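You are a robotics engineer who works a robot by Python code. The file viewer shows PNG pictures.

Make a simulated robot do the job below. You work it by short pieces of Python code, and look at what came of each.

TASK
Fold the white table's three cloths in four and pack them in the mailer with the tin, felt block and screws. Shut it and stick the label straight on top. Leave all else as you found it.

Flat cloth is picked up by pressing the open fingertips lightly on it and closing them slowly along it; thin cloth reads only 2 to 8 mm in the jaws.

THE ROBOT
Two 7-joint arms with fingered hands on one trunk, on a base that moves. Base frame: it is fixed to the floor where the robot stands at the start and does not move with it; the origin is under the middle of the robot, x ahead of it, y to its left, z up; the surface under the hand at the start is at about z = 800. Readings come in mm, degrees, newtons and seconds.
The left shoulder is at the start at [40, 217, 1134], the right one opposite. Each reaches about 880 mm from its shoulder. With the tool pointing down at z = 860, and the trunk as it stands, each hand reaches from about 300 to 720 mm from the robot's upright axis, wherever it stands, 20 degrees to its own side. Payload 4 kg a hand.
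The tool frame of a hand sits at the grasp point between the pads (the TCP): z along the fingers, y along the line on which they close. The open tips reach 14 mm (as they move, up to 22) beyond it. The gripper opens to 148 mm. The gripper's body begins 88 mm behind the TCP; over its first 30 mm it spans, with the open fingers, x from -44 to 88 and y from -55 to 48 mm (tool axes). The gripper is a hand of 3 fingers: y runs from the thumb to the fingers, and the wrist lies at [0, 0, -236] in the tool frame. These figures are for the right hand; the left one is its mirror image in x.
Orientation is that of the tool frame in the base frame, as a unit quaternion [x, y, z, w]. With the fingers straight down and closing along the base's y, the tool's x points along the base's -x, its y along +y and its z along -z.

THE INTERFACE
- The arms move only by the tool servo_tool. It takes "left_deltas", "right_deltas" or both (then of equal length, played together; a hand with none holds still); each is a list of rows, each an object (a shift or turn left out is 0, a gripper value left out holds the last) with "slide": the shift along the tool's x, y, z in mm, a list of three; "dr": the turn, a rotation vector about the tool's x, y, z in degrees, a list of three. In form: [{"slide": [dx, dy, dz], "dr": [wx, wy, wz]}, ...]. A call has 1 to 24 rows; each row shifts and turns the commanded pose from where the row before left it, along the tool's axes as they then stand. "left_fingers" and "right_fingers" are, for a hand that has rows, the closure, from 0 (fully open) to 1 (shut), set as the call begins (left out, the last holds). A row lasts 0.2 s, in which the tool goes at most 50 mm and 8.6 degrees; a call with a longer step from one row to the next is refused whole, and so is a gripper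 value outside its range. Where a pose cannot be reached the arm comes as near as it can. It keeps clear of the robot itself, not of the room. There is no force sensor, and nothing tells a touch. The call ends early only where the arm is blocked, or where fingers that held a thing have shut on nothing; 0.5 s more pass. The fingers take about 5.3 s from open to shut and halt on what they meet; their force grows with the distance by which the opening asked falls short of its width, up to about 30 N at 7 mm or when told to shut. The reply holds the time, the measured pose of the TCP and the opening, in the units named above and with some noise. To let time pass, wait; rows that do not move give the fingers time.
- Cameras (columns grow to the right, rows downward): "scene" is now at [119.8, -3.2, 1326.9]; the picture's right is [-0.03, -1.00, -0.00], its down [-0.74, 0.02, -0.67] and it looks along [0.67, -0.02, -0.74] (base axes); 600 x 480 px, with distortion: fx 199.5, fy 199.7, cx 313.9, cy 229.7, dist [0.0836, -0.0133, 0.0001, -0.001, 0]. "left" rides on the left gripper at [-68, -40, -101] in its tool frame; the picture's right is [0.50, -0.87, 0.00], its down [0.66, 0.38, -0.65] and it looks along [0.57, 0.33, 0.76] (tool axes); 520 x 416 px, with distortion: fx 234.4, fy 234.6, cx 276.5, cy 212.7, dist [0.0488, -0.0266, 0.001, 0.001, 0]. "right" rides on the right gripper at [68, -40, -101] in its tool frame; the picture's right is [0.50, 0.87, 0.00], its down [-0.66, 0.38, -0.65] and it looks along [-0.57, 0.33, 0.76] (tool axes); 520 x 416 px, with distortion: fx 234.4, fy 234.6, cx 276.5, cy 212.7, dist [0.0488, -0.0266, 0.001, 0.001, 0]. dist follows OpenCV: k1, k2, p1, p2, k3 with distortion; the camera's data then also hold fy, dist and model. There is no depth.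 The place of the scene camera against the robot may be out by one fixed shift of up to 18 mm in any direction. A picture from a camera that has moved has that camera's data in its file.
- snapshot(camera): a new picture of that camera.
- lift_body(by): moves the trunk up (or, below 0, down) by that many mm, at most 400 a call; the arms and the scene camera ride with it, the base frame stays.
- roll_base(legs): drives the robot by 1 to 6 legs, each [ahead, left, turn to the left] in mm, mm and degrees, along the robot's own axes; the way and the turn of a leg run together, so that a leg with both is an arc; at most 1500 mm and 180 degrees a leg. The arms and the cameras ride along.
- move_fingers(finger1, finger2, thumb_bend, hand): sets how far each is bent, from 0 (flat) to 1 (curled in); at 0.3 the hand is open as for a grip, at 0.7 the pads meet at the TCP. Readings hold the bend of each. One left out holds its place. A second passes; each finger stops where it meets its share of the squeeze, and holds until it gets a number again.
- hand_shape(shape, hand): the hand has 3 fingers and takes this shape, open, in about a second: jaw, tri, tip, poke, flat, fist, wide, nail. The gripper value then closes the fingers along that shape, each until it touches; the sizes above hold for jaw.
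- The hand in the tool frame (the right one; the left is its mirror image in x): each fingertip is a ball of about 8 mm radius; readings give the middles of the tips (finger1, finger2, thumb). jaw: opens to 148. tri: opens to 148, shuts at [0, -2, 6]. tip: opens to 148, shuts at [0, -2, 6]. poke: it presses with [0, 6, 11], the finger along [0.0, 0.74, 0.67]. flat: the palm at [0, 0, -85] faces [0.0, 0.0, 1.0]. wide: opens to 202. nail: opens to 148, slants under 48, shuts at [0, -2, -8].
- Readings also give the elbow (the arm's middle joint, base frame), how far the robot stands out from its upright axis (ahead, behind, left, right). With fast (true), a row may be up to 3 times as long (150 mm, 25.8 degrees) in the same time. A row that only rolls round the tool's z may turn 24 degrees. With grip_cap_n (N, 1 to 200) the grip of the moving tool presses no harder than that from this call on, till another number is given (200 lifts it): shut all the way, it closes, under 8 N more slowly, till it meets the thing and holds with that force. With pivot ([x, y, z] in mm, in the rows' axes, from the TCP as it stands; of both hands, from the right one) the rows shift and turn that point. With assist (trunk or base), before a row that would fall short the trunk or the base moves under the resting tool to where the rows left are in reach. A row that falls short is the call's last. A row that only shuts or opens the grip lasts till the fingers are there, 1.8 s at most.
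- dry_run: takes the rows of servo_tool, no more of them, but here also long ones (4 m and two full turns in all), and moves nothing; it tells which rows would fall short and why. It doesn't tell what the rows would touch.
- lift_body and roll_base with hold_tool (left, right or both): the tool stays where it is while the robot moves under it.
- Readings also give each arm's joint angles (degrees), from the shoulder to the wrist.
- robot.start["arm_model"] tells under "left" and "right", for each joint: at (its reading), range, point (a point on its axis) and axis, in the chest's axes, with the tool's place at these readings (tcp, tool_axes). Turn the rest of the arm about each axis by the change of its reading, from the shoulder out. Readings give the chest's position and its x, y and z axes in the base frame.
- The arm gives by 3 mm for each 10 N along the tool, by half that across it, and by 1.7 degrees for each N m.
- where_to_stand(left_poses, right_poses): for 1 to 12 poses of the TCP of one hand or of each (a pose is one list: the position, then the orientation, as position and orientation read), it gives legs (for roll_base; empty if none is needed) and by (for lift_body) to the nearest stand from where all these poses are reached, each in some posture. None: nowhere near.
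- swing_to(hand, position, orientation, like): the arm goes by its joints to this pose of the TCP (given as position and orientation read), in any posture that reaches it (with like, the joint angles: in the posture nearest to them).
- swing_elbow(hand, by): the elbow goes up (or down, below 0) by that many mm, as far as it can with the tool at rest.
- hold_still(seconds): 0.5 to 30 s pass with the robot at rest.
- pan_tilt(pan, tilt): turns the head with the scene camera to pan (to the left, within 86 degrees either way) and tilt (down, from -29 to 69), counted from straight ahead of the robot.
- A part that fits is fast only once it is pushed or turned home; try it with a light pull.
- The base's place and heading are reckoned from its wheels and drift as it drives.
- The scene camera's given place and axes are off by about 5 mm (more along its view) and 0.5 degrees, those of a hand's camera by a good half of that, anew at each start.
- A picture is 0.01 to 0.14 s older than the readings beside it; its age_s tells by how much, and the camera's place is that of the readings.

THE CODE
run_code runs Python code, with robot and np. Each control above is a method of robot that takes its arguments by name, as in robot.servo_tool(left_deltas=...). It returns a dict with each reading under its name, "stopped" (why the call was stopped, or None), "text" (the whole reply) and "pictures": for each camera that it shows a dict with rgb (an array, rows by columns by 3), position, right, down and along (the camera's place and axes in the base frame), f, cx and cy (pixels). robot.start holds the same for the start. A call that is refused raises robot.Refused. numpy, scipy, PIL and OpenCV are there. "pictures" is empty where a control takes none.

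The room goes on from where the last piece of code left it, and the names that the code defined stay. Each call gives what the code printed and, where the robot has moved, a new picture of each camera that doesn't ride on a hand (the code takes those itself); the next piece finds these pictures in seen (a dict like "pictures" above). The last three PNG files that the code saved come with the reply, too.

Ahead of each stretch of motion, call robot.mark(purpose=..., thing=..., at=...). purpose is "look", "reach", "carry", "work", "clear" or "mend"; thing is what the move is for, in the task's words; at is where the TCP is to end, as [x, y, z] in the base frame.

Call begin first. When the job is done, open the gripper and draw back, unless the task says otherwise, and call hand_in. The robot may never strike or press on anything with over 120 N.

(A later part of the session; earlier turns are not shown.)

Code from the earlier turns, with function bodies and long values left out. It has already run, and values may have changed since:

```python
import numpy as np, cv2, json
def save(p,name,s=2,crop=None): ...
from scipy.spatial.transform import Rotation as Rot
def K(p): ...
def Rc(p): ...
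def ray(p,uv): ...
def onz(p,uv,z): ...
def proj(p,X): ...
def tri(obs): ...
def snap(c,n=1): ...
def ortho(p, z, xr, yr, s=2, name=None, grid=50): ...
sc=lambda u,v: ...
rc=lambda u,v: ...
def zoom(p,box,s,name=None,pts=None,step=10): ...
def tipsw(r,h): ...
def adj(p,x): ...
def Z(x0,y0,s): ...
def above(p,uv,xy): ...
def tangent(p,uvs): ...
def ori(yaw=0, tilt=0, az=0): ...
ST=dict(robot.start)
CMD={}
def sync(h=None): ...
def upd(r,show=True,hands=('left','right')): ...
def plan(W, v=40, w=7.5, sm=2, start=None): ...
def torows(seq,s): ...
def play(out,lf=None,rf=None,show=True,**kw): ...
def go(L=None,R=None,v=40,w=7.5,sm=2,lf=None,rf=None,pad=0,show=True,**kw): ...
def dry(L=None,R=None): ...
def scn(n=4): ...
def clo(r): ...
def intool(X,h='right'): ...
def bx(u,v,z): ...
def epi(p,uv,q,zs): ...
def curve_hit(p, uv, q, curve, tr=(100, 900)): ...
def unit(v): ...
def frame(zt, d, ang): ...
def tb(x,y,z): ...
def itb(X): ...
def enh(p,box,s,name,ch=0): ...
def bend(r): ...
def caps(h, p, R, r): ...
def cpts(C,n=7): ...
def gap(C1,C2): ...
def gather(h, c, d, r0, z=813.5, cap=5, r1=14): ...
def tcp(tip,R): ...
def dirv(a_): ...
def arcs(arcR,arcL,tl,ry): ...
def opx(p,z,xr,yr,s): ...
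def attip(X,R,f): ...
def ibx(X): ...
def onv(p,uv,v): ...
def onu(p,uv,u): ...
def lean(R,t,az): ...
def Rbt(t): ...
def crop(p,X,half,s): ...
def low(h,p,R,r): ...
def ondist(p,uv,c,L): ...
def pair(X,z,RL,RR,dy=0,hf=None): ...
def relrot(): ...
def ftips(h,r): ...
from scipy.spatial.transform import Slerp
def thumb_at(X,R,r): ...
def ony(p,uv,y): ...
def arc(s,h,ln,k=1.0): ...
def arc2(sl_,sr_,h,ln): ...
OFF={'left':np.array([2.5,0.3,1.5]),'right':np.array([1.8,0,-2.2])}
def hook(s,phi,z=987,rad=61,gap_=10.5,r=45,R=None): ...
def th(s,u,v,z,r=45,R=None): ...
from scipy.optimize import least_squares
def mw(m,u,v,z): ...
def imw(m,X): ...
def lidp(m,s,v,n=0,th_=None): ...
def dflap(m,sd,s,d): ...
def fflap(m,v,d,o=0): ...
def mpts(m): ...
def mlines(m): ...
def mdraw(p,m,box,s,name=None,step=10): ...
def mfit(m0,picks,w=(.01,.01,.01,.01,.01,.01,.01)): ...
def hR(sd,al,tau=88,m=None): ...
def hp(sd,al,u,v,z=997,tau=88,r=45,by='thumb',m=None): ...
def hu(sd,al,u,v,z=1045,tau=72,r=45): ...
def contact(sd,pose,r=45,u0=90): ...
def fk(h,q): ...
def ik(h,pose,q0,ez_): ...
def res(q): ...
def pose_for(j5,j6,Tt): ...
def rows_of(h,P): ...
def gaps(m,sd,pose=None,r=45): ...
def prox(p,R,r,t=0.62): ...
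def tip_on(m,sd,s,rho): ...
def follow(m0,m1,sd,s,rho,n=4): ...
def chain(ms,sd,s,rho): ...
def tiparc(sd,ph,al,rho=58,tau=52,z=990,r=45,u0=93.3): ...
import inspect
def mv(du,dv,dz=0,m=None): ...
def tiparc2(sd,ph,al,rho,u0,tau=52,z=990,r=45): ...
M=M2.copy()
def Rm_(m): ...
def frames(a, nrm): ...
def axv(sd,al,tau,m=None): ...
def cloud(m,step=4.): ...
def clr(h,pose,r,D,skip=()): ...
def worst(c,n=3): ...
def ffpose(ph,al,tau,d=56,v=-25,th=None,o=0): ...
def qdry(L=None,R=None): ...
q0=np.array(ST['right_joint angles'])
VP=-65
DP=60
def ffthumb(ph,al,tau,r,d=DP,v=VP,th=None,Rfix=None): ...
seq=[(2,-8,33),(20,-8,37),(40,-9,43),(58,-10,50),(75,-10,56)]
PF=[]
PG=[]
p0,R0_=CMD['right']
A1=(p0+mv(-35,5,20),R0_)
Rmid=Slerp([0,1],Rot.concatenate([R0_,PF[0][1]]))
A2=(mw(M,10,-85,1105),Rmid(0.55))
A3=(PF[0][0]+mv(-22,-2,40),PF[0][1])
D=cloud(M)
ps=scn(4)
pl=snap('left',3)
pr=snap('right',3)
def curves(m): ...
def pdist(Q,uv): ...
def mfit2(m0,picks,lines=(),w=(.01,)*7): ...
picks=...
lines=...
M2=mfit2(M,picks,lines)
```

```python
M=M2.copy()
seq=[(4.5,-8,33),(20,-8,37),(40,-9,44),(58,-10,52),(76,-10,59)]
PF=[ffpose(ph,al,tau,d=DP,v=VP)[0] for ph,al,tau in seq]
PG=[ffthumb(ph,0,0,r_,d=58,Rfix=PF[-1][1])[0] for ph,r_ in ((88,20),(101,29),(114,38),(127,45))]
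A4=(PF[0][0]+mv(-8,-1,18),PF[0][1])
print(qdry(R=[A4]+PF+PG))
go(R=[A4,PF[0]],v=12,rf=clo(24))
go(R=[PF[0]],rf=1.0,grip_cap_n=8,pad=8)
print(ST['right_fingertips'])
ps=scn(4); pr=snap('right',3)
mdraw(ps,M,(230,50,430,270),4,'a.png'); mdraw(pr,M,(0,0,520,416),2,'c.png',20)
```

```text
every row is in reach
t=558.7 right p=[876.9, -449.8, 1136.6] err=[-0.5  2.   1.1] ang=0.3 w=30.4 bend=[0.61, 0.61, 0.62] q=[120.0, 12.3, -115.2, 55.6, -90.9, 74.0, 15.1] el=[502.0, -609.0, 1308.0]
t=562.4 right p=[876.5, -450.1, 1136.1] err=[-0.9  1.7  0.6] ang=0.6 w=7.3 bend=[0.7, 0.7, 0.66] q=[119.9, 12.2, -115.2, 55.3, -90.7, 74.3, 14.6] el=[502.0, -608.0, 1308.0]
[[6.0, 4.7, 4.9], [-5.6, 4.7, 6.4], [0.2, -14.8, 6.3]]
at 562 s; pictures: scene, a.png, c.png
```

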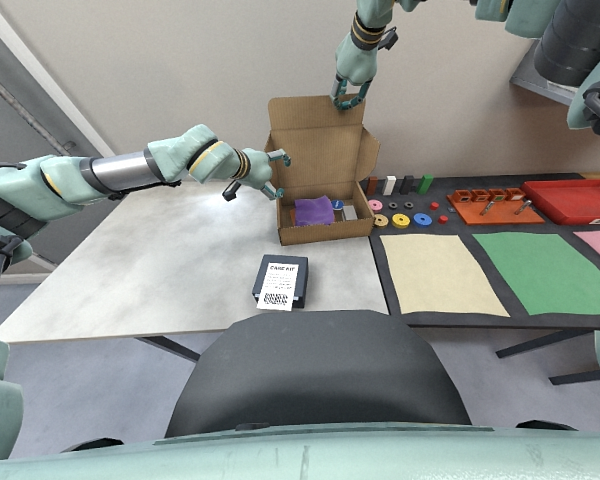

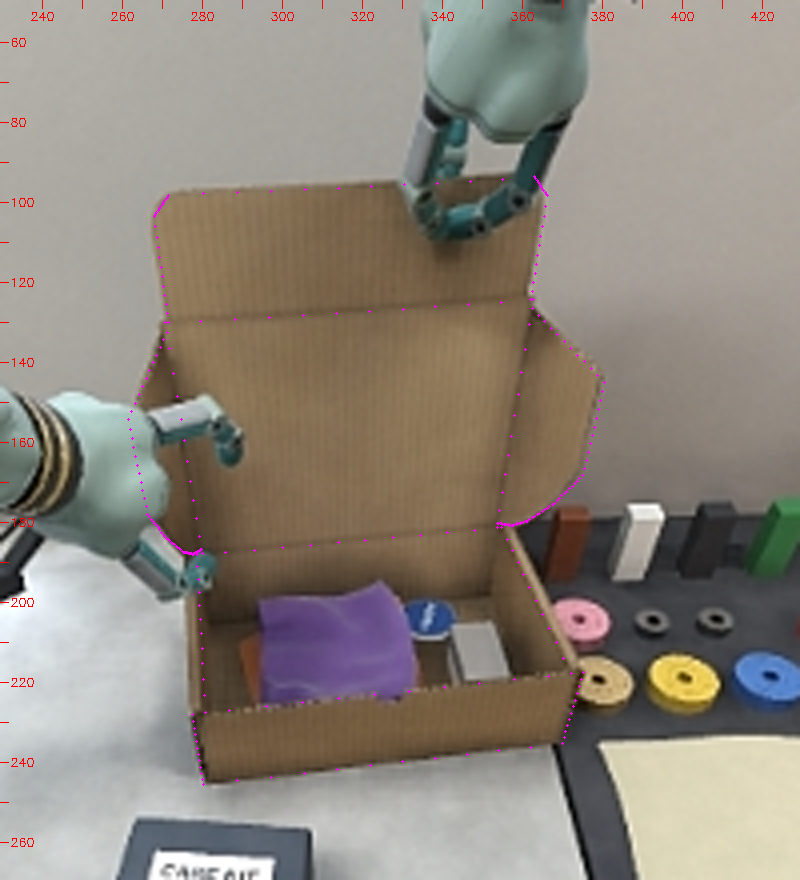

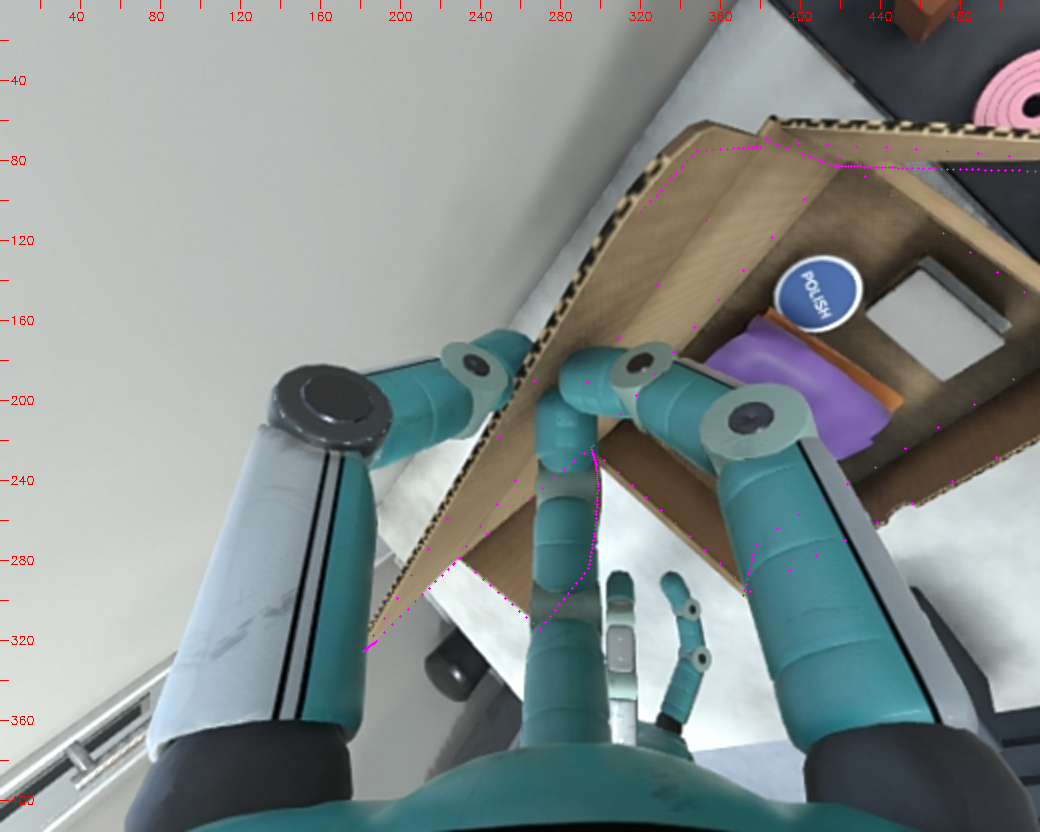

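```python
robot.mark(purpose='work',thing='mailer front flap',at=list(map(float,PG[-1][0])))
go(R=PF[1:],v=8,w=4)
print(ST['right_fingertips'])
m=M.copy(); m[6]=76
ps=scn(4); pr=snap('right',3); pl=snap('left',3)
mdraw(ps,m,(230,50,430,270),4,'a.png'); mdraw(pl,m,(0,0,520,416),2,'b.png',20); mdraw(pr,m,(0,0,520,416),2,'c.png',20)
```

```text
t=565.4 right p=[818.0, -453.3, 1096.8] err=[-2.4  2.2  6.2] ang=0.3 w=8.8 bend=[0.71, 0.71, 0.66] q=[121.8, 30.5, -120.8, 105.7, -144.4, 51.2, 74.9] el=[461.0, -719.0, 1298.0]
[[4.8, 1.8, 4.2], [-6.4, 0.8, 5.2], [-0.1, -18.4, 5.7]]
at 565 s; pictures: scene, a.png, b.png, c.png
```

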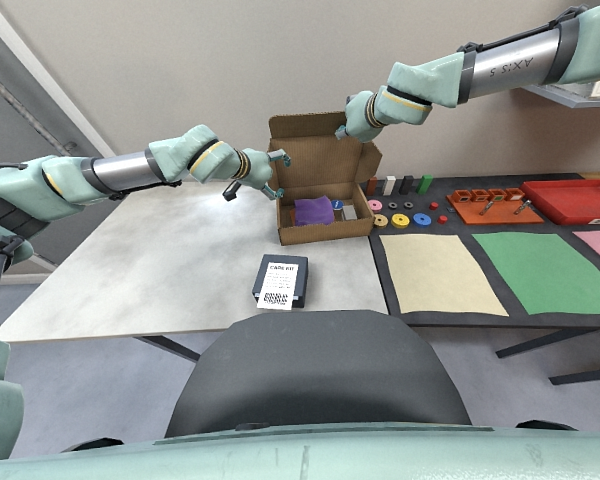

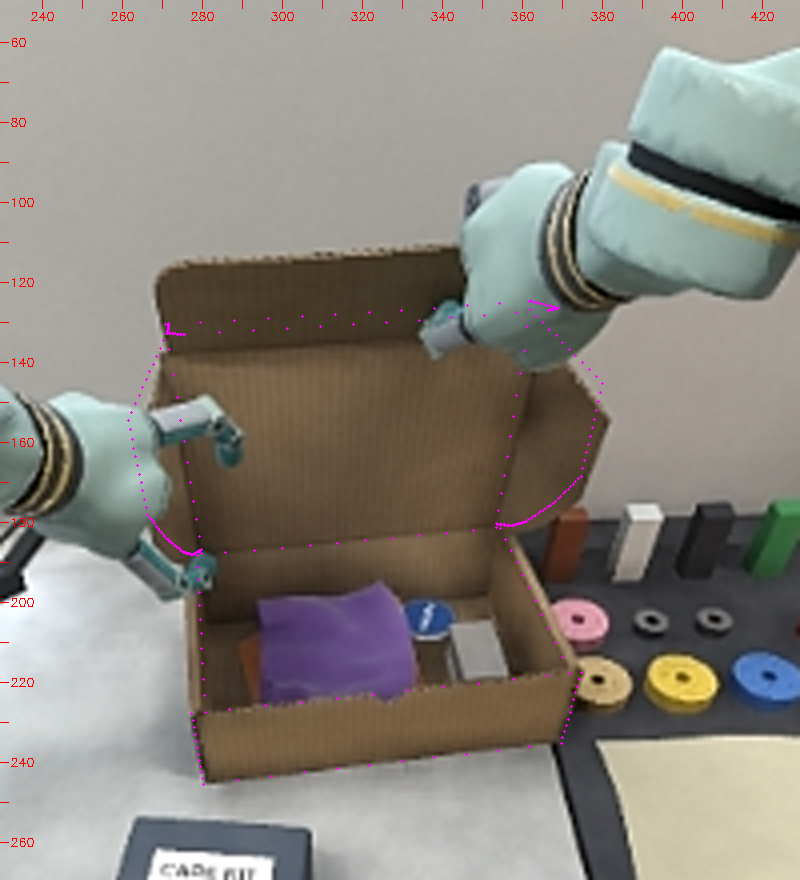

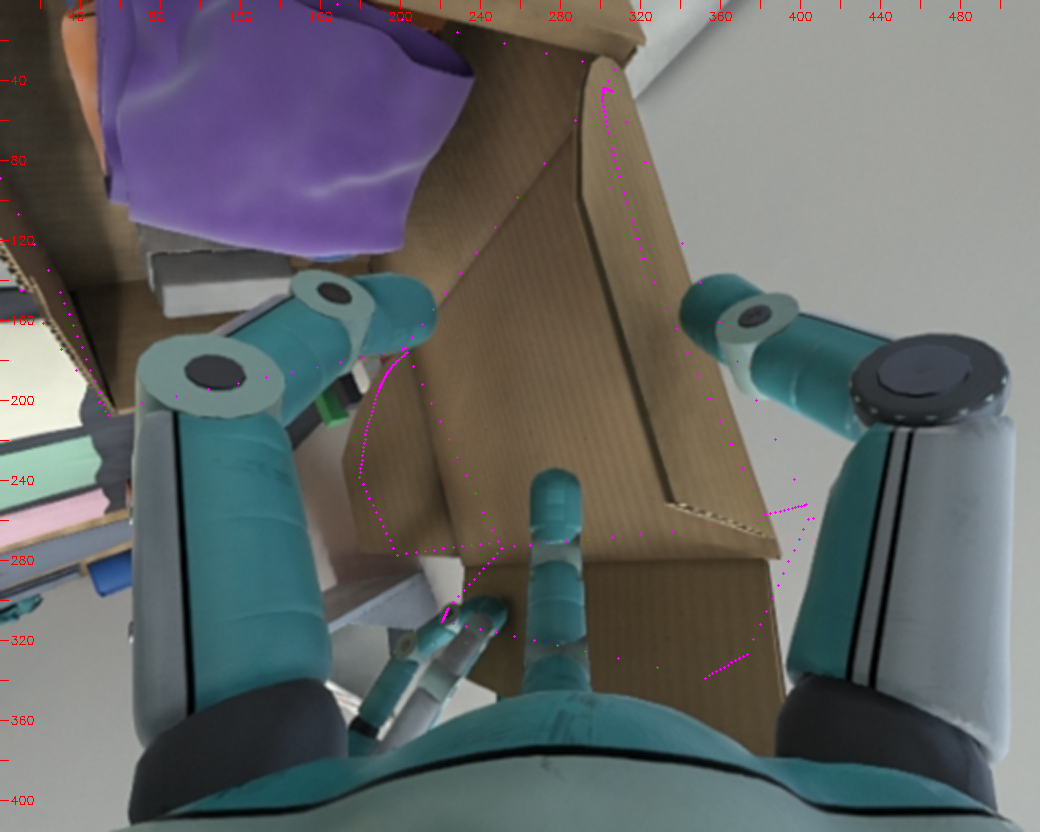

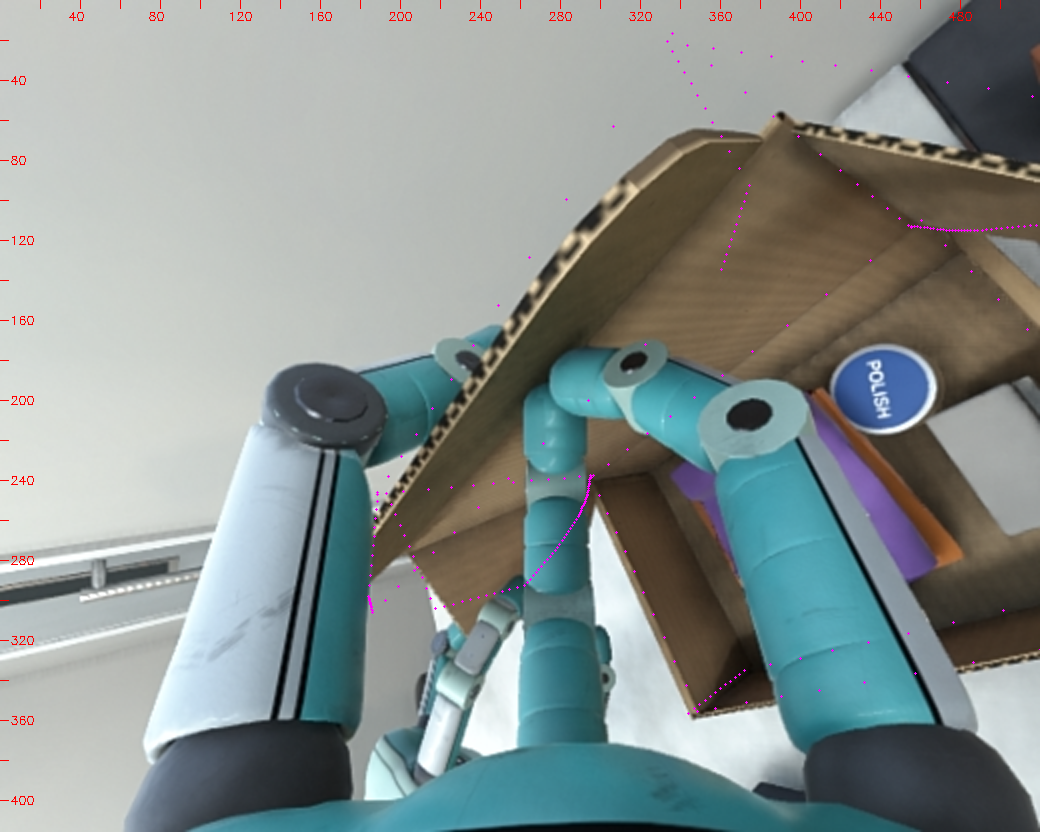

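```python
picks=[(ps,'fbL',(280.5,245)),(ps,'fbR',(369,236)),(ps,'creaseL',(270.5,137.5)),(ps,'topR',(381.5,154.5)),
(pl,'lowL',(289,98)),(pl,'topL',(333,252)),(pl,'lowR',(171,231)),(pl,'creaseR',(232,281)),(pl,'creaseL',(385,279)),(pr,'creaseL',(205,275)),(pr,'frL',(347,357))]
lines=[(pr,'fftip',[(300,106),(270,140),(240,183),(200,246)]),(pr,'slantR',[(420,67),(460,73),(500,81)]),(pr,'crease',[(350,103),(300,160)]),(ps,'fftip',[(280,114.3),(310,112.5),(340,111)]),(ps,'crease',[(290,136.5),(330,134.5)])]
m0=M.copy(); m0[3]=84; m0[6]=40
M2=mfit2(m0,picks,lines)
mdraw(ps,M2,(230,50,430,270),4,'a.png'); mdraw(pl,M2,(0,0,520,416),2,'b.png',20); mdraw(pr,M2,(0,0,520,416),2,'c.png',20)
def inff(m,X):
    O=fflap(m,0,0); return np.array([(X-O)@(fflap(m,1,0)-O),(X-O)@(fflap(m,0,1)-O),(X-O)@(fflap(m,0,0,1)-O)])
print([inff(M2,t).round(1) for t in tipsw(ST,'right')])
print(worst(clr('right',(np.array(ST['right_position'])+OFF['right'],CMD['right'][1]),14,cloud(M2)),6))
print(ST['chest position'],ST['chest axes'], ST['left_position'])
```

```text
fit [ 778.2 -391.9    3.9   80.9   65.6   59.6   22.6] rms 3.17
[array([-68.2,  30.9,  -9.5]), array([-56.9,  31.7,  -9.2]), array([-62.5,  39.4,   8.6])]
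[((8, 'ff'), -4.9), ((7, 'ff'), 2.3), ((2, 'ff'), 2.8), ((5, 'ff'), 4.9), ((6, 'ff'), 13.3), ((1, 'ff'), 14.4)]
[161.9, -320.2, 1137.3] [[0.9982, -0.0597, -0.0033], [0.0597, 0.9982, -0.0002], [0.0033, 0.0, 1.0]] [772.9, -257.1, 995.1]
at 565 s; pictures: a.png, b.png, c.png
```

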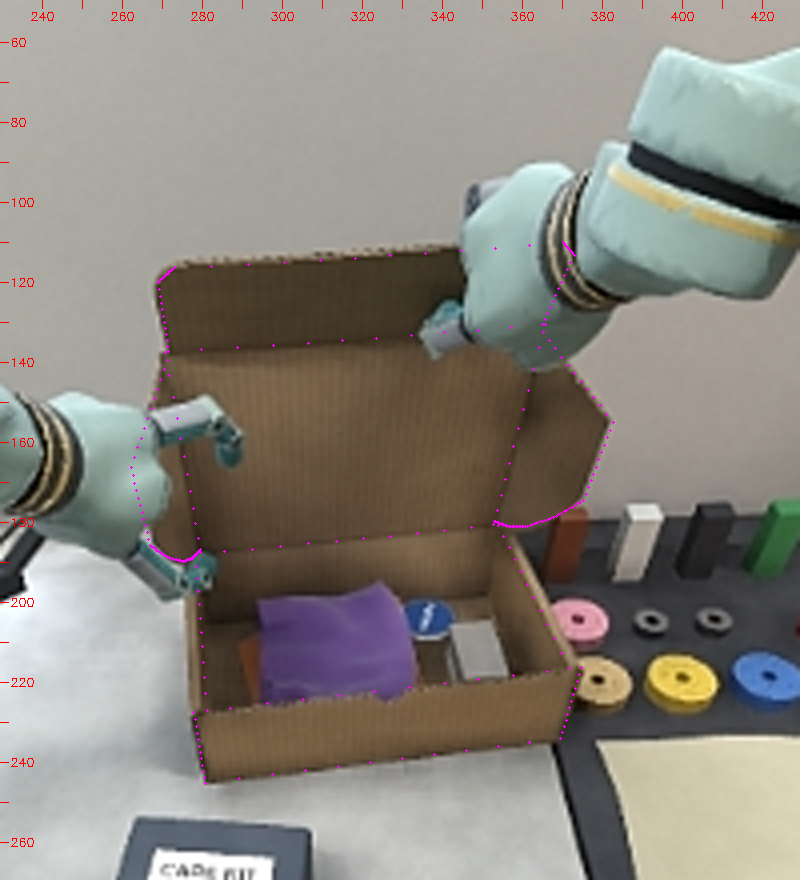

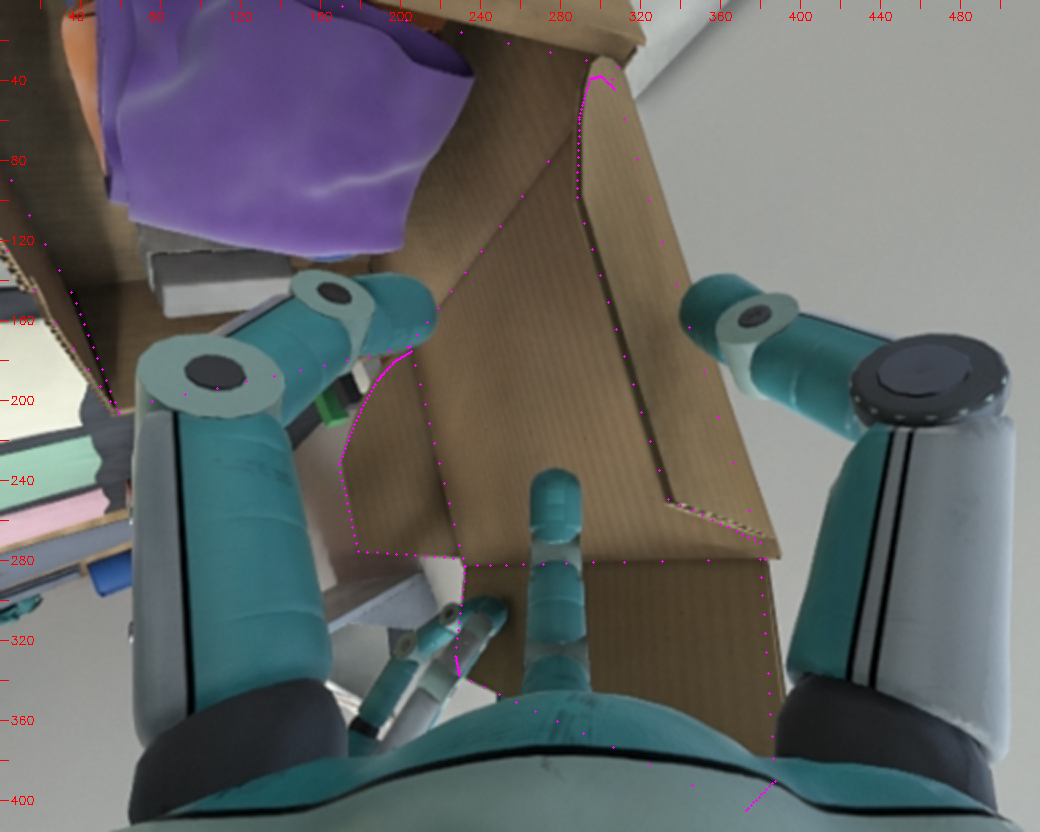

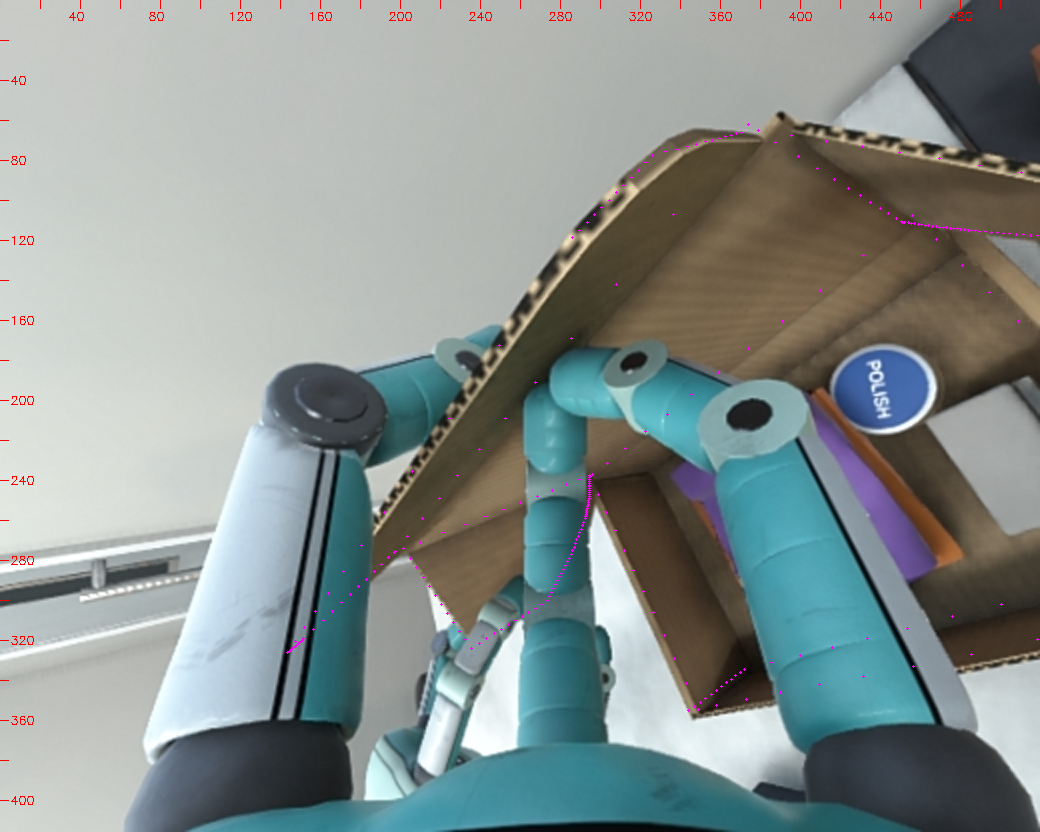

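```python
M=M2.copy()
robot.mark(purpose='mend',thing='mailer front flap',at=list(map(float,ffpose(21,-9,47,d=63,v=VP,th=82)[0][0])))
Pa=(CMD['right'][0]+np.array([-2,0,5.]),CMD['right'][1])
go(R=[Pa],v=2.5,rf=clo(18),pad=2)
Pb,m=ffpose(21,-9,47,d=63,v=VP,th=82,o=-2)
print(Pb[0]-CMD['right'][0], qdry(R=[Pb]))
go(R=[Pb],v=8,w=3.5)
print(ST['right_fingertips'])
ps=scn(4); pr=snap('right',3); pl=snap('left',3)
mdraw(ps,m,(230,50,430,270),4,'a.png'); mdraw(pl,m,(0,0,520,416),2,'b.png',20); mdraw(pr,m,(0,0,520,416),2,'c.png',20)
```

```text
t=568.8 right p=[818.2, -453.4, 1096.6] err=[-0.2  2.1  1. ] ang=0.5 w=20.6 bend=[0.69, 0.69, 0.62] q=[122.2, 30.4, -120.8, 105.8, -143.6, 51.6, 74.4] el=[461.0, -718.0, 1300.0]
[-5.1  0.2 31.2] every row is in reach
t=571.1 right p=[812.8, -452.4, 1127.5] err=[-0.5  3.   0.8] ang=0.2 w=19.9 bend=[0.7, 0.69, 0.63] q=[128.6, 26.2, -121.3, 95.4, -111.1, 52.7, 54.6] el=[451.0, -693.0, 1338.0]
[[11.0, 3.9, 4.8], [-9.6, 4.7, 3.9], [0.4, -23.7, 7.4]]
at 571 s; pictures: scene, a.png, b.png, c.png
```

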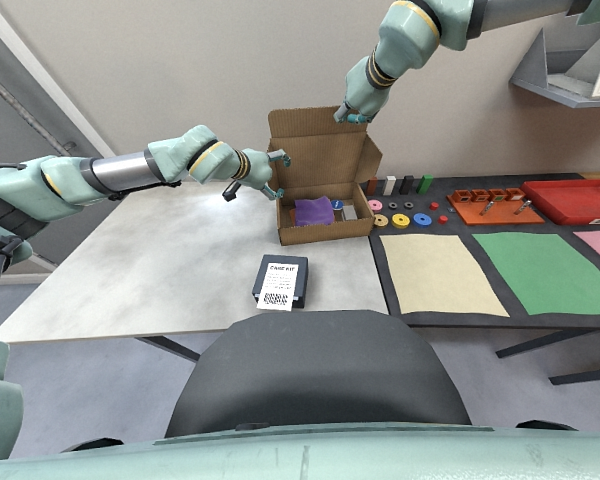

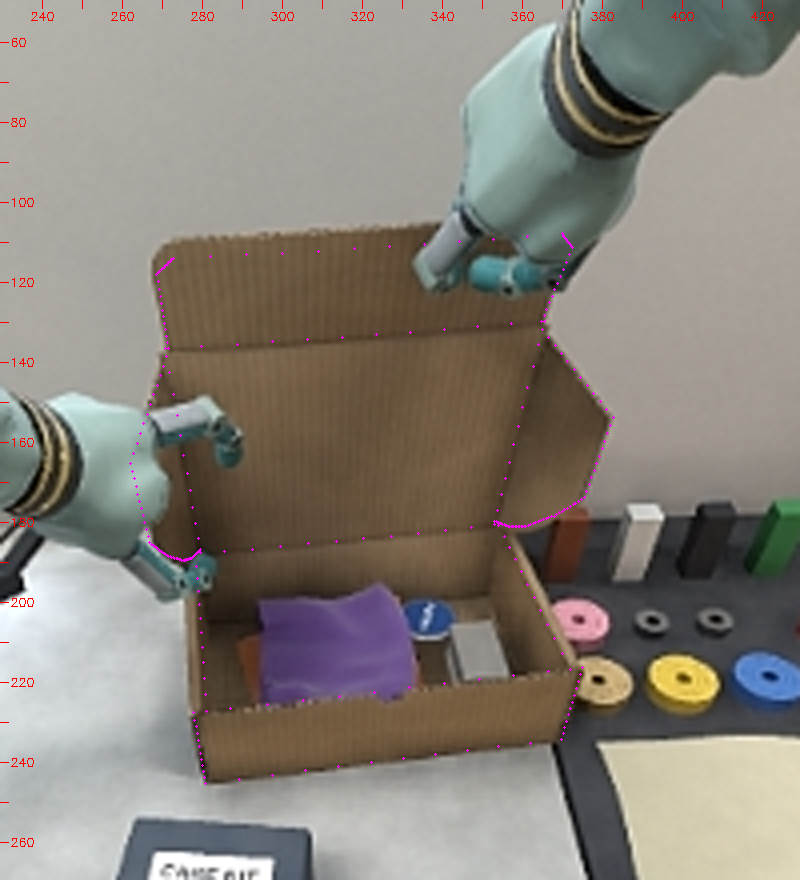

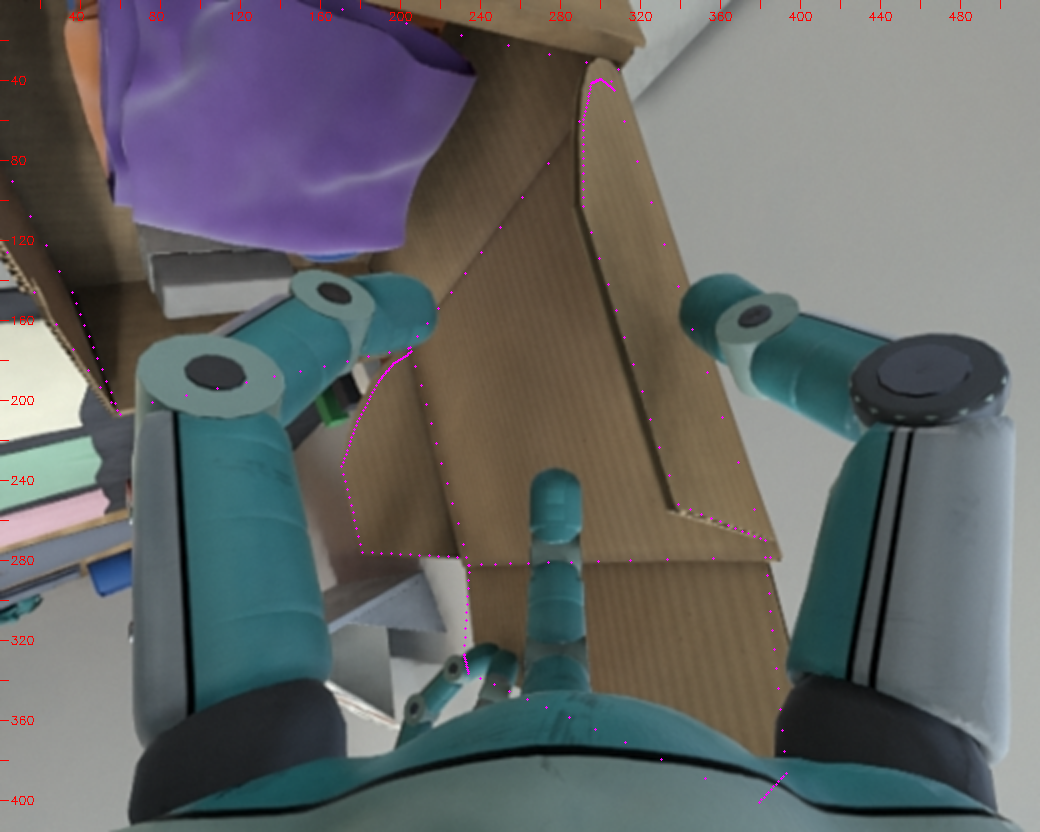

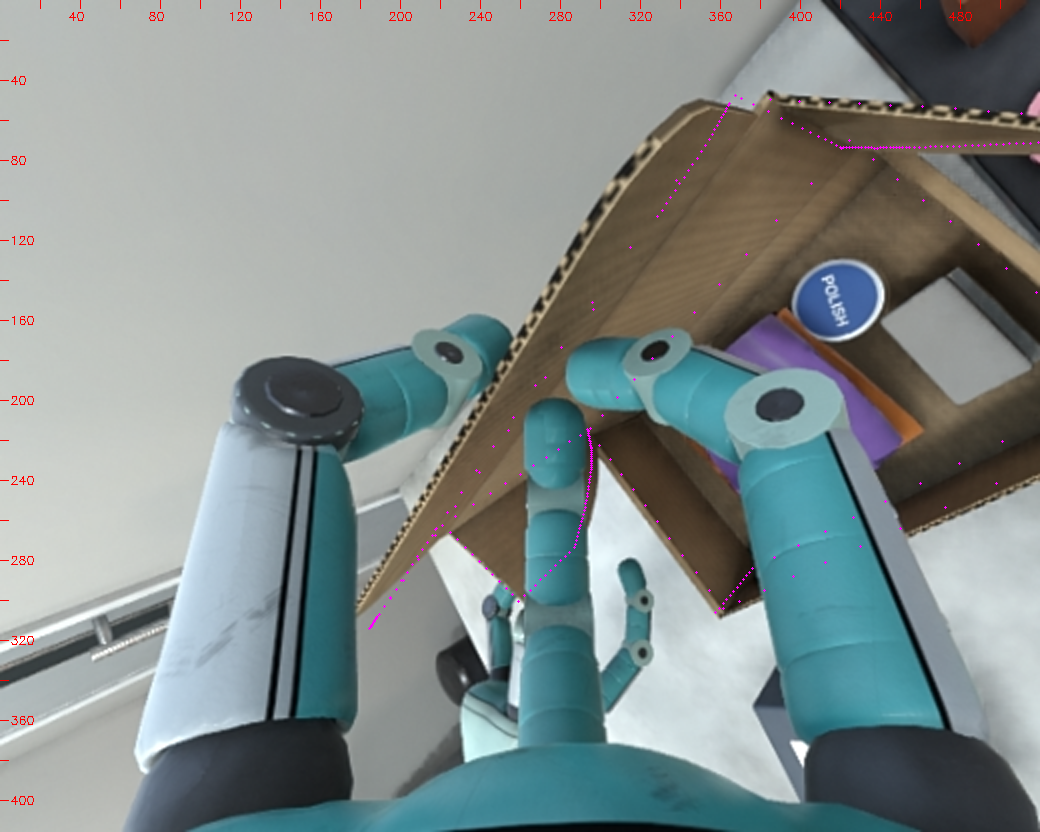

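```python
picks=[(ps,'fbL',(280.5,245)),(ps,'fbR',(369,236)),(ps,'creaseL',(270.5,137.5)),(ps,'topR',(382,154)),(ps,'creaseR',(366,131.5)),
(pl,'lowL',(288,102)),(pl,'topL',(333,254)),(pl,'lowR',(171,232)),(pl,'creaseR',(232,281)),(pl,'creaseL',(385,280)),(pr,'creaseL',(225,266)),(pr,'frL',(360,306))]
lines=[(pr,'fftip',[(300,102),(270,149),(240,200),(200,268)]),(pr,'slantR',[(420,52),(460,56),(500,60)]),(pr,'crease',[(350,97),(310,147)]),(ps,'fftip',[(280,109),(310,107.3),(340,105.8)]),(ps,'crease',[(290,136.5),(330,134)])]
m0=M.copy(); m0[6]=12
M2=mfit2(m0,picks,lines)
print([inff(M2,t).round(1) for t in tipsw(ST,'right')])
def inlid(m,X):
    O=lidp(m,0,0); return np.array([(X-O)@(lidp(m,1,0)-O),(X-O)@(lidp(m,0,1)-O),(X-O)@(lidp(m,0,0,1)-O)])
print([inlid(M2,t).round(1) for t in tipsw(ST,'left')])
m=M2.copy(); m[4]=58; m[6]=75; D=cloud(m); RL=CMD['left'][1]
for dal in (0,8):
  R_=Rot.from_euler('z',dal,degrees=True)*RL
  for r_ in (45,58):
    for v in (70,85,100,112):
        f=ftips('left',r_)[1]; P=(attip(lidp(m,132,v,9.5),R_,f)+OFF['left'],R_)
        q,e,el=ik('left',P,ST['left_joint angles'],1120)
        print(dal,r_,v,worst(clr('left',P,r_,D,skip=[(2,'lid')]),3),q[4].round(0))
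```

```text
fit [ 775.7 -389.5    3.4   81.5   67.7   57.6   10. ] rms 1.63
[array([-75.2,  55.5, -13.7]), array([-54.9,  58.4, -15.5]), array([-65.1,  67.4,  11.5])]
[array([ 90.6, 125.1, 104.8]), array([144.9,  98.5,  56. ]), array([112.8, 167.6,  42.9])]
0 45 70 [((9, 'ff'), -7.9), ((0, 'ff'), -4.9), ((8, 'dL'), -4.8)] -146.0
0 45 85 [((0, 'ff'), -5.0), ((9, 'dL'), 0.2), ((1, 'lid'), 2.7)] -145.0
0 45 100 [((0, 'ff'), -1.8), ((9, 'dL'), 2.4), ((1, 'lid'), 2.7)] -144.0
0 45 112 [((0, 'ff'), 1.0), ((1, 'lid'), 2.7), ((1, 'ff'), 6.0)] -143.0
0 58 70 [((9, 'dL'), -3.5), ((6, 'dL'), 2.9), ((9, 'ff'), 3.0)] -146.0
0 58 85 [((9, 'dL'), -2.9), ((1, 'lid'), 3.3), ((0, 'ff'), 5.0)] -145.0
0 58 100 [((9, 'dL'), 1.6), ((1, 'lid'), 3.4), ((0, 'ff'), 7.1)] -144.0
0 58 112 [((1, 'lid'), 3.4), ((9, 'dL'), 7.6), ((0, 'ff'), 8.7)] -143.0
8 45 70 [((6, 'dL'), -10.5), ((9, 'ff'), -8.7), ((8, 'dL'), -7.9)] -157.0
8 45 85 [((0, 'ff'), -4.3), ((9, 'ff'), 1.0), ((1, 'lid'), 2.1)] -156.0
8 45 100 [((0, 'ff'), -3.1), ((1, 'lid'), 2.1), ((1, 'ff'), 6.1)] -155.0
8 45 112 [((0, 'ff'), -0.2), ((1, 'lid'), 2.1), ((1, 'ff'), 6.1)] -154.0
8 58 70 [((6, 'dL'), -5.7), ((9, 'ff'), 2.7), ((1, 'lid'), 3.0)] -157.0
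8 58 85 [((1, 'lid'), 3.1), ((0, 'ff'), 5.3), ((9, 'dL'), 7.4)] -156.0
8 58 100 [((1, 'lid'), 3.0), ((0, 'ff'), 6.6), ((9, 'dL'), 7.6)] -155.0
8 58 112 [((1, 'lid'), 3.0), ((0, 'ff'), 8.3), ((9, 'dL'), 10.4)] -154.0
at 571 s; pictures: none, as the robot has not moved
```

```python
M=M2.copy()
R_=Rot.from_euler('z',4,degrees=True)*RL
PB=(attip(lidp(M,132,112,10),R_,ftips('left',58)[1])+OFF['left'],R_)
m=M.copy(); m[4]=57; D=cloud(m)
p0=CMD['left'][0]; PB0=(p0+mv(14,16,0),Rot.from_euler('z',1.5,degrees=True)*RL)
for P,r_ in ((PB0,50),(((PB0[0]+PB[0])/2,R_),55),(PB,58)): print(worst(clr('left',P,r_,D,skip=[(2,'lid')]),3))
RR=CMD['right'][1]
def ffT(ph,R,r,d=62,th=None,o=9.5,v=VP):
    m=M.copy(); m[6]=ph
    if th is not None: m[3]=th
    return (attip(fflap(m,v,d,o),R,[0,-r,6])+np.array([0.5,-2.5,-0.8]),R),m
PR,m=ffT(10,RR,42,d=63,o=11); print(PR[0]-CMD['right'][0],worst(clr('right',PR,42,cloud(m),skip=[(8,'ff')]),3))
print(qdry([PB0,PB],[PR]))
robot.mark(purpose='reach',thing='mailer lid',at=list(map(float,PB[0])))
go(L=[PB0,PB],R=[PR],v=7,lf=clo(58),rf=clo(42),grip_cap_n=30)
print(ST['right_fingertips'],ST['left_fingertips'])
print([inff(M,t).round(1) for t in tipsw(ST,'right')]); print([inlid(M,t).round(1) for t in tipsw(ST,'left')])
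ps=scn(4); pr=snap('right',3); pl=snap('left',3)
mdraw(ps,M,(230,50,430,270),4,'a.png'); mdraw(pl,M,(0,0,520,416),2,'b.png',20); mdraw(pr,M,(0,0,520,416),2,'c.png',20)
```

```text
[((8, 'dL'), 17.1), ((7, 'dL'), 29.7), ((6, 'dL'), 31.5)]
[((1, 'lid'), 18.7), ((9, 'dL'), 23.3), ((2, 'dL'), 25.0)]
[((1, 'lid'), 3.7), ((9, 'dL'), 8.8), ((0, 'dL'), 15.2)]
[-10.7   0.4 -18.7] [((7, 'ff'), 6.8), ((6, 'ff'), 27.9), ((2, 'ff'), 34.5)]
Traceback (most recent call last):
  File "code240", line 13, in <module>
    print(qdry([PB0,PB],[PR]))
          ~~~~^^^^^^^^^^^^^^^
  File "code231", line 3, in qdry
    with contextlib.redirect_stdout(io.StringIO()): r=dry(L,R)
                                                      ~~~^^^^^
  File "code7", line 77, in dry
    r=robot.dry_run(**a_); print(r['text']); return r
Refused: give rows for one hand, or as many for the one as for the other
at 571 s; pictures: none, as the robot has not moved
```

```python
PRm=((PR[0]+CMD['right'][0])/2,RR)
t=qdry([PB0,PB],[PRm,PR]); print(t)
if 'fall short' not in t:
    robot.mark(purpose='reach',thing='mailer lid',at=list(map(float,PB[0])))
    go(L=[PB0,PB],R=[PRm,PR],v=7,lf=clo(58),rf=clo(42),grip_cap_n=30)
print(ST['right_fingertips'],ST['left_fingertips'])
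print([inff(M,t).round(1) for t in tipsw(ST,'right')]); print([inlid(M,t).round(1) for t in tipsw(ST,'left')])
ps=scn(4); pr=snap('right',3); pl=snap('left',3)
mdraw(ps,M,(230,50,430,270),4,'a.png'); mdraw(pl,M,(0,0,520,416),2,'b.png',20); mdraw(pr,M,(0,0,520,416),2,'c.png',20)
```

```text
every row is in reach
t=574.7 left p=[816.7, -232.6, 979.9] err=[ 0.2 -1.  -0.8] ang=0.3 w=97.3 bend=[0.43, 0.43, 0.45] q=[84.3, 41.8, -83.8, 106.2, -149.5, 65.2, 123.9] el=[515.0, 97.0, 1111.0]
t=574.7 right p=[801.4, -453.0, 1121.0] err=[-1.2  2.  12.9] ang=2.1 w=66.1 bend=[0.52, 0.52, 0.52] q=[128.6, 27.5, -121.8, 100.0, -117.9, 52.1, 61.5] el=[448.0, -701.0, 1334.0]
[[36.2, 21.3, 5.6], [-36.5, 20.5, 5.6], [0.4, -40.2, 5.0]] [[-50.1, 28.9, 6.4], [50.3, 28.9, 6.1], [-0.4, -57.9, 5.7]]
[array([-99.6,  40.5, -40.1]), array([-27.4,  49.6, -42. ]), array([-65.9,  76.1,  11.5])]
[array([ 61.5, 142.2,  71.3]), array([132.5, 111.2,   7.4]), array([ 90.6, 201.9,  -3.5])]
at 575 s; pictures: scene, a.png, b.png, c.png
```

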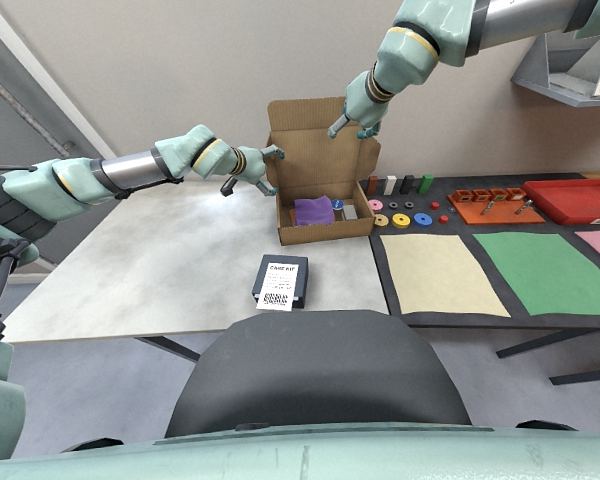

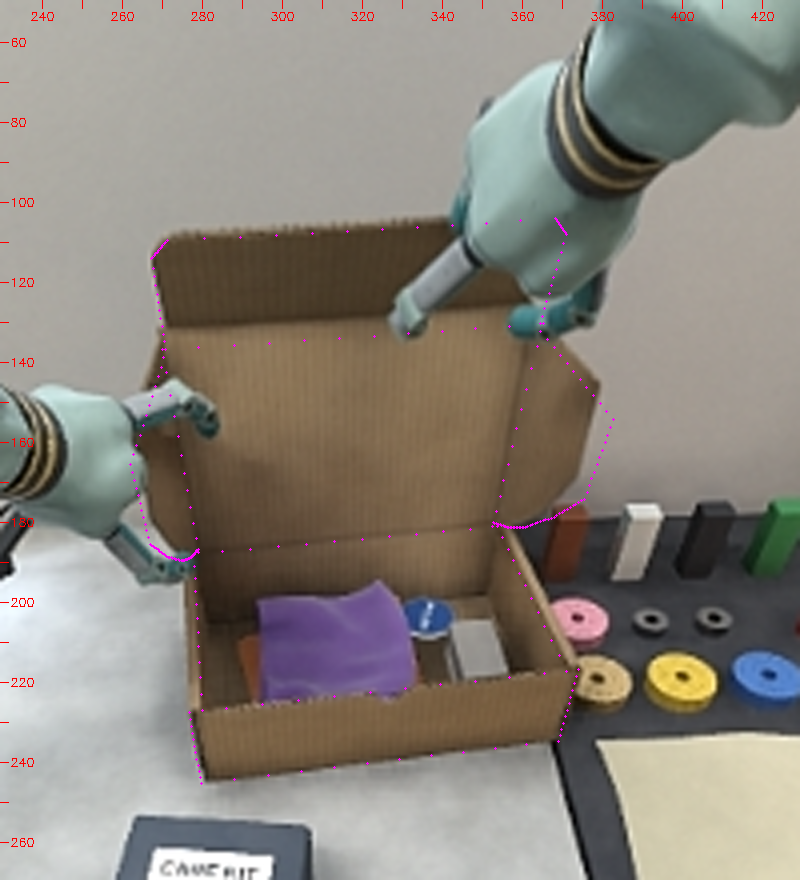

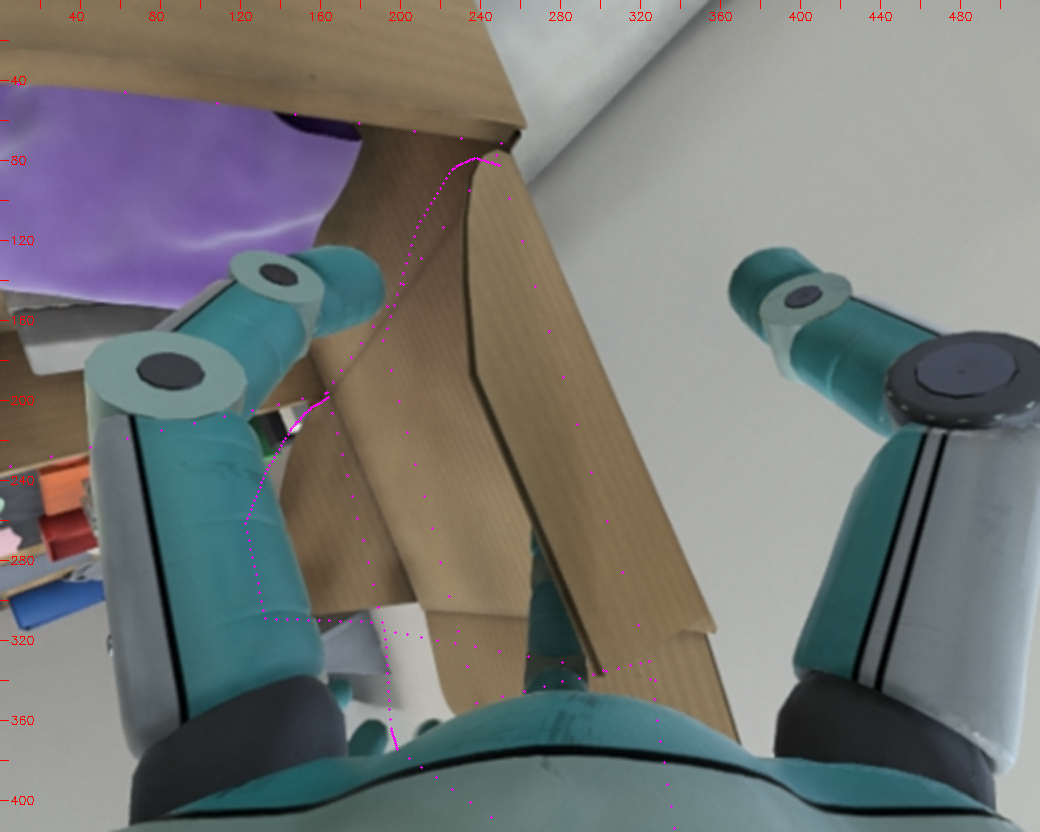

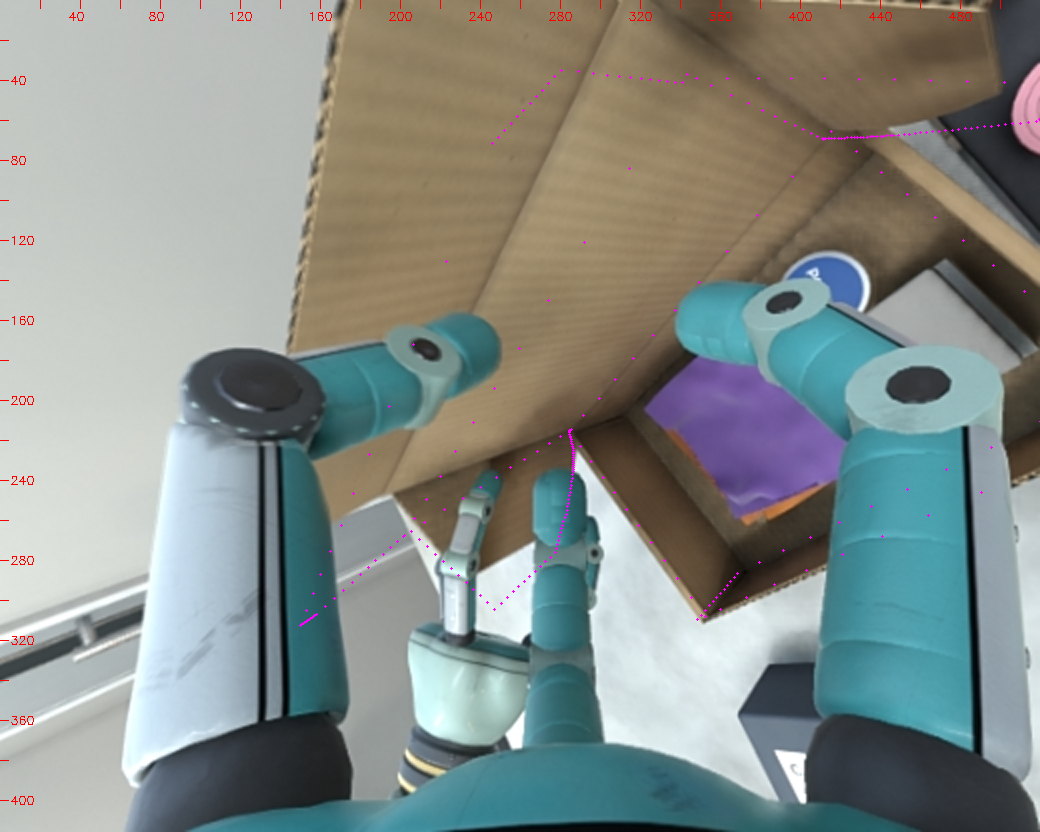

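```python
print(ST['text'][:1500])
picks=[(ps,'fbL',(280.5,245)),(ps,'fbR',(369,236)),(ps,'creaseL',(270.5,131)),(ps,'topR',(379,145)),
(pl,'lowL',(236,187)),(pl,'topL',(301,338)),(pl,'creaseR',(212,304)),(pl,'creaseL',(353,316)),(pr,'creaseL',(195,247)),(pr,'frL',(352,310))]
lines=[(pr,'fftip',[(166,10),(159,80),(150,135),(145,170)]),(pr,'crease',[(305,10),(270,80),(240,150)]),(ps,'fftip',[(280,107.3),(310,105.5),(340,104)]),(ps,'crease',[(290,130),(320,128.3)])]
m0=M.copy(); m0[6]=30;m0[3]=92
M2=mfit2(m0,picks,lines)
print([inff(M2,t).round(1) for t in tipsw(ST,'right')])
Pm=(np.array(ST['right_position'])+OFF['right'],Rot.from_quat(ST['right_orientation']))
print(worst(clr('right',Pm,41,cloud(M2)),6))
Pm=(np.array(ST['left_position'])+OFF['left'],Rot.from_quat(ST['left_orientation']))
print(worst(clr('left',Pm,58,cloud(M2)),4))
mdraw(ps,M2,(230,50,430,270),4,'a.png'); mdraw(pr,M2,(0,0,520,416),2,'c.png',20)
```

```text
time: 574.7
left_position: [816.7, -232.6, 979.9]
left_orientation: [0.873, -0.21, 0.428, 0.103]
left_grip_width: 97.3
left_shape: jaw
left_bend: [0.43, 0.43, 0.45]
left_fingertips: [[-50.1, 28.9, 6.4], [50.3, 28.9, 6.1], [-0.4, -57.9, 5.7]]
left_joint angles: [84.3, 41.8, -83.8, 106.2, -149.5, 65.2, 123.9]
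left_elbow: [515.0, 97.0, 1111.0]
right_position: [801.4, -453.0, 1121.0]
right_orientation: [0.67, -0.615, 0.237, -0.341]
right_grip_width: 66.1
right_shape: jaw
right_bend: [0.52, 0.52, 0.52]
right_fingertips: [[36.2, 21.3, 5.6], [-36.5, 20.5, 5.6], [0.4, -40.2, 5.0]]
right_joint angles: [128.6, 27.5, -121.8, 100.0, -117.9, 52.1, 61.5]
right_elbow: [448.0, -701.0, 1334.0]
left joints allow a turn about the tool's z of: [360.0, -80.0]
right joints allow a turn about the tool's z of: [150.0, -240.0]
trunk travel left (down, up): [-308.0, 198.0]
robot x, y, heading: [159.5, -320.5, -3.2]
stands out: [690.0, 280.0, 500.0, 440.0]
chest position: [160.5, -320.3, 1136.1]
chest axes: [[0.9982, -0.0597, -0.002], [0.0597, 0.9982, 0.0], [0.002, -0.0001, 1.0]]
head pan, tilt: [-1.8, 47.6]
fit [ 776.5 -389.     3.1   90.4   65.8   62.6   11.3] rms 1.97
[array([-99.9,  38.3, -74.2]), array([-27.9,  47.2, -77.7]), array([-66.1,  80.5, -27.9])]
[((8, 'ff'), 17.1), ((7, 'ff'), 23.3), ((6, 'ff'), 52.6), ((2, 'ff'), 63.4), ((5, 'ff'), 67.4), ((2, 'lid'), 72.9)]
[((2, 'lid'), 19.3), ((0, 'dL'), 19.8), ((9, 'dL'), 21.4), ((5, 'dL'), 22.6)]
at 575 s; pictures: a.png, c.png
```

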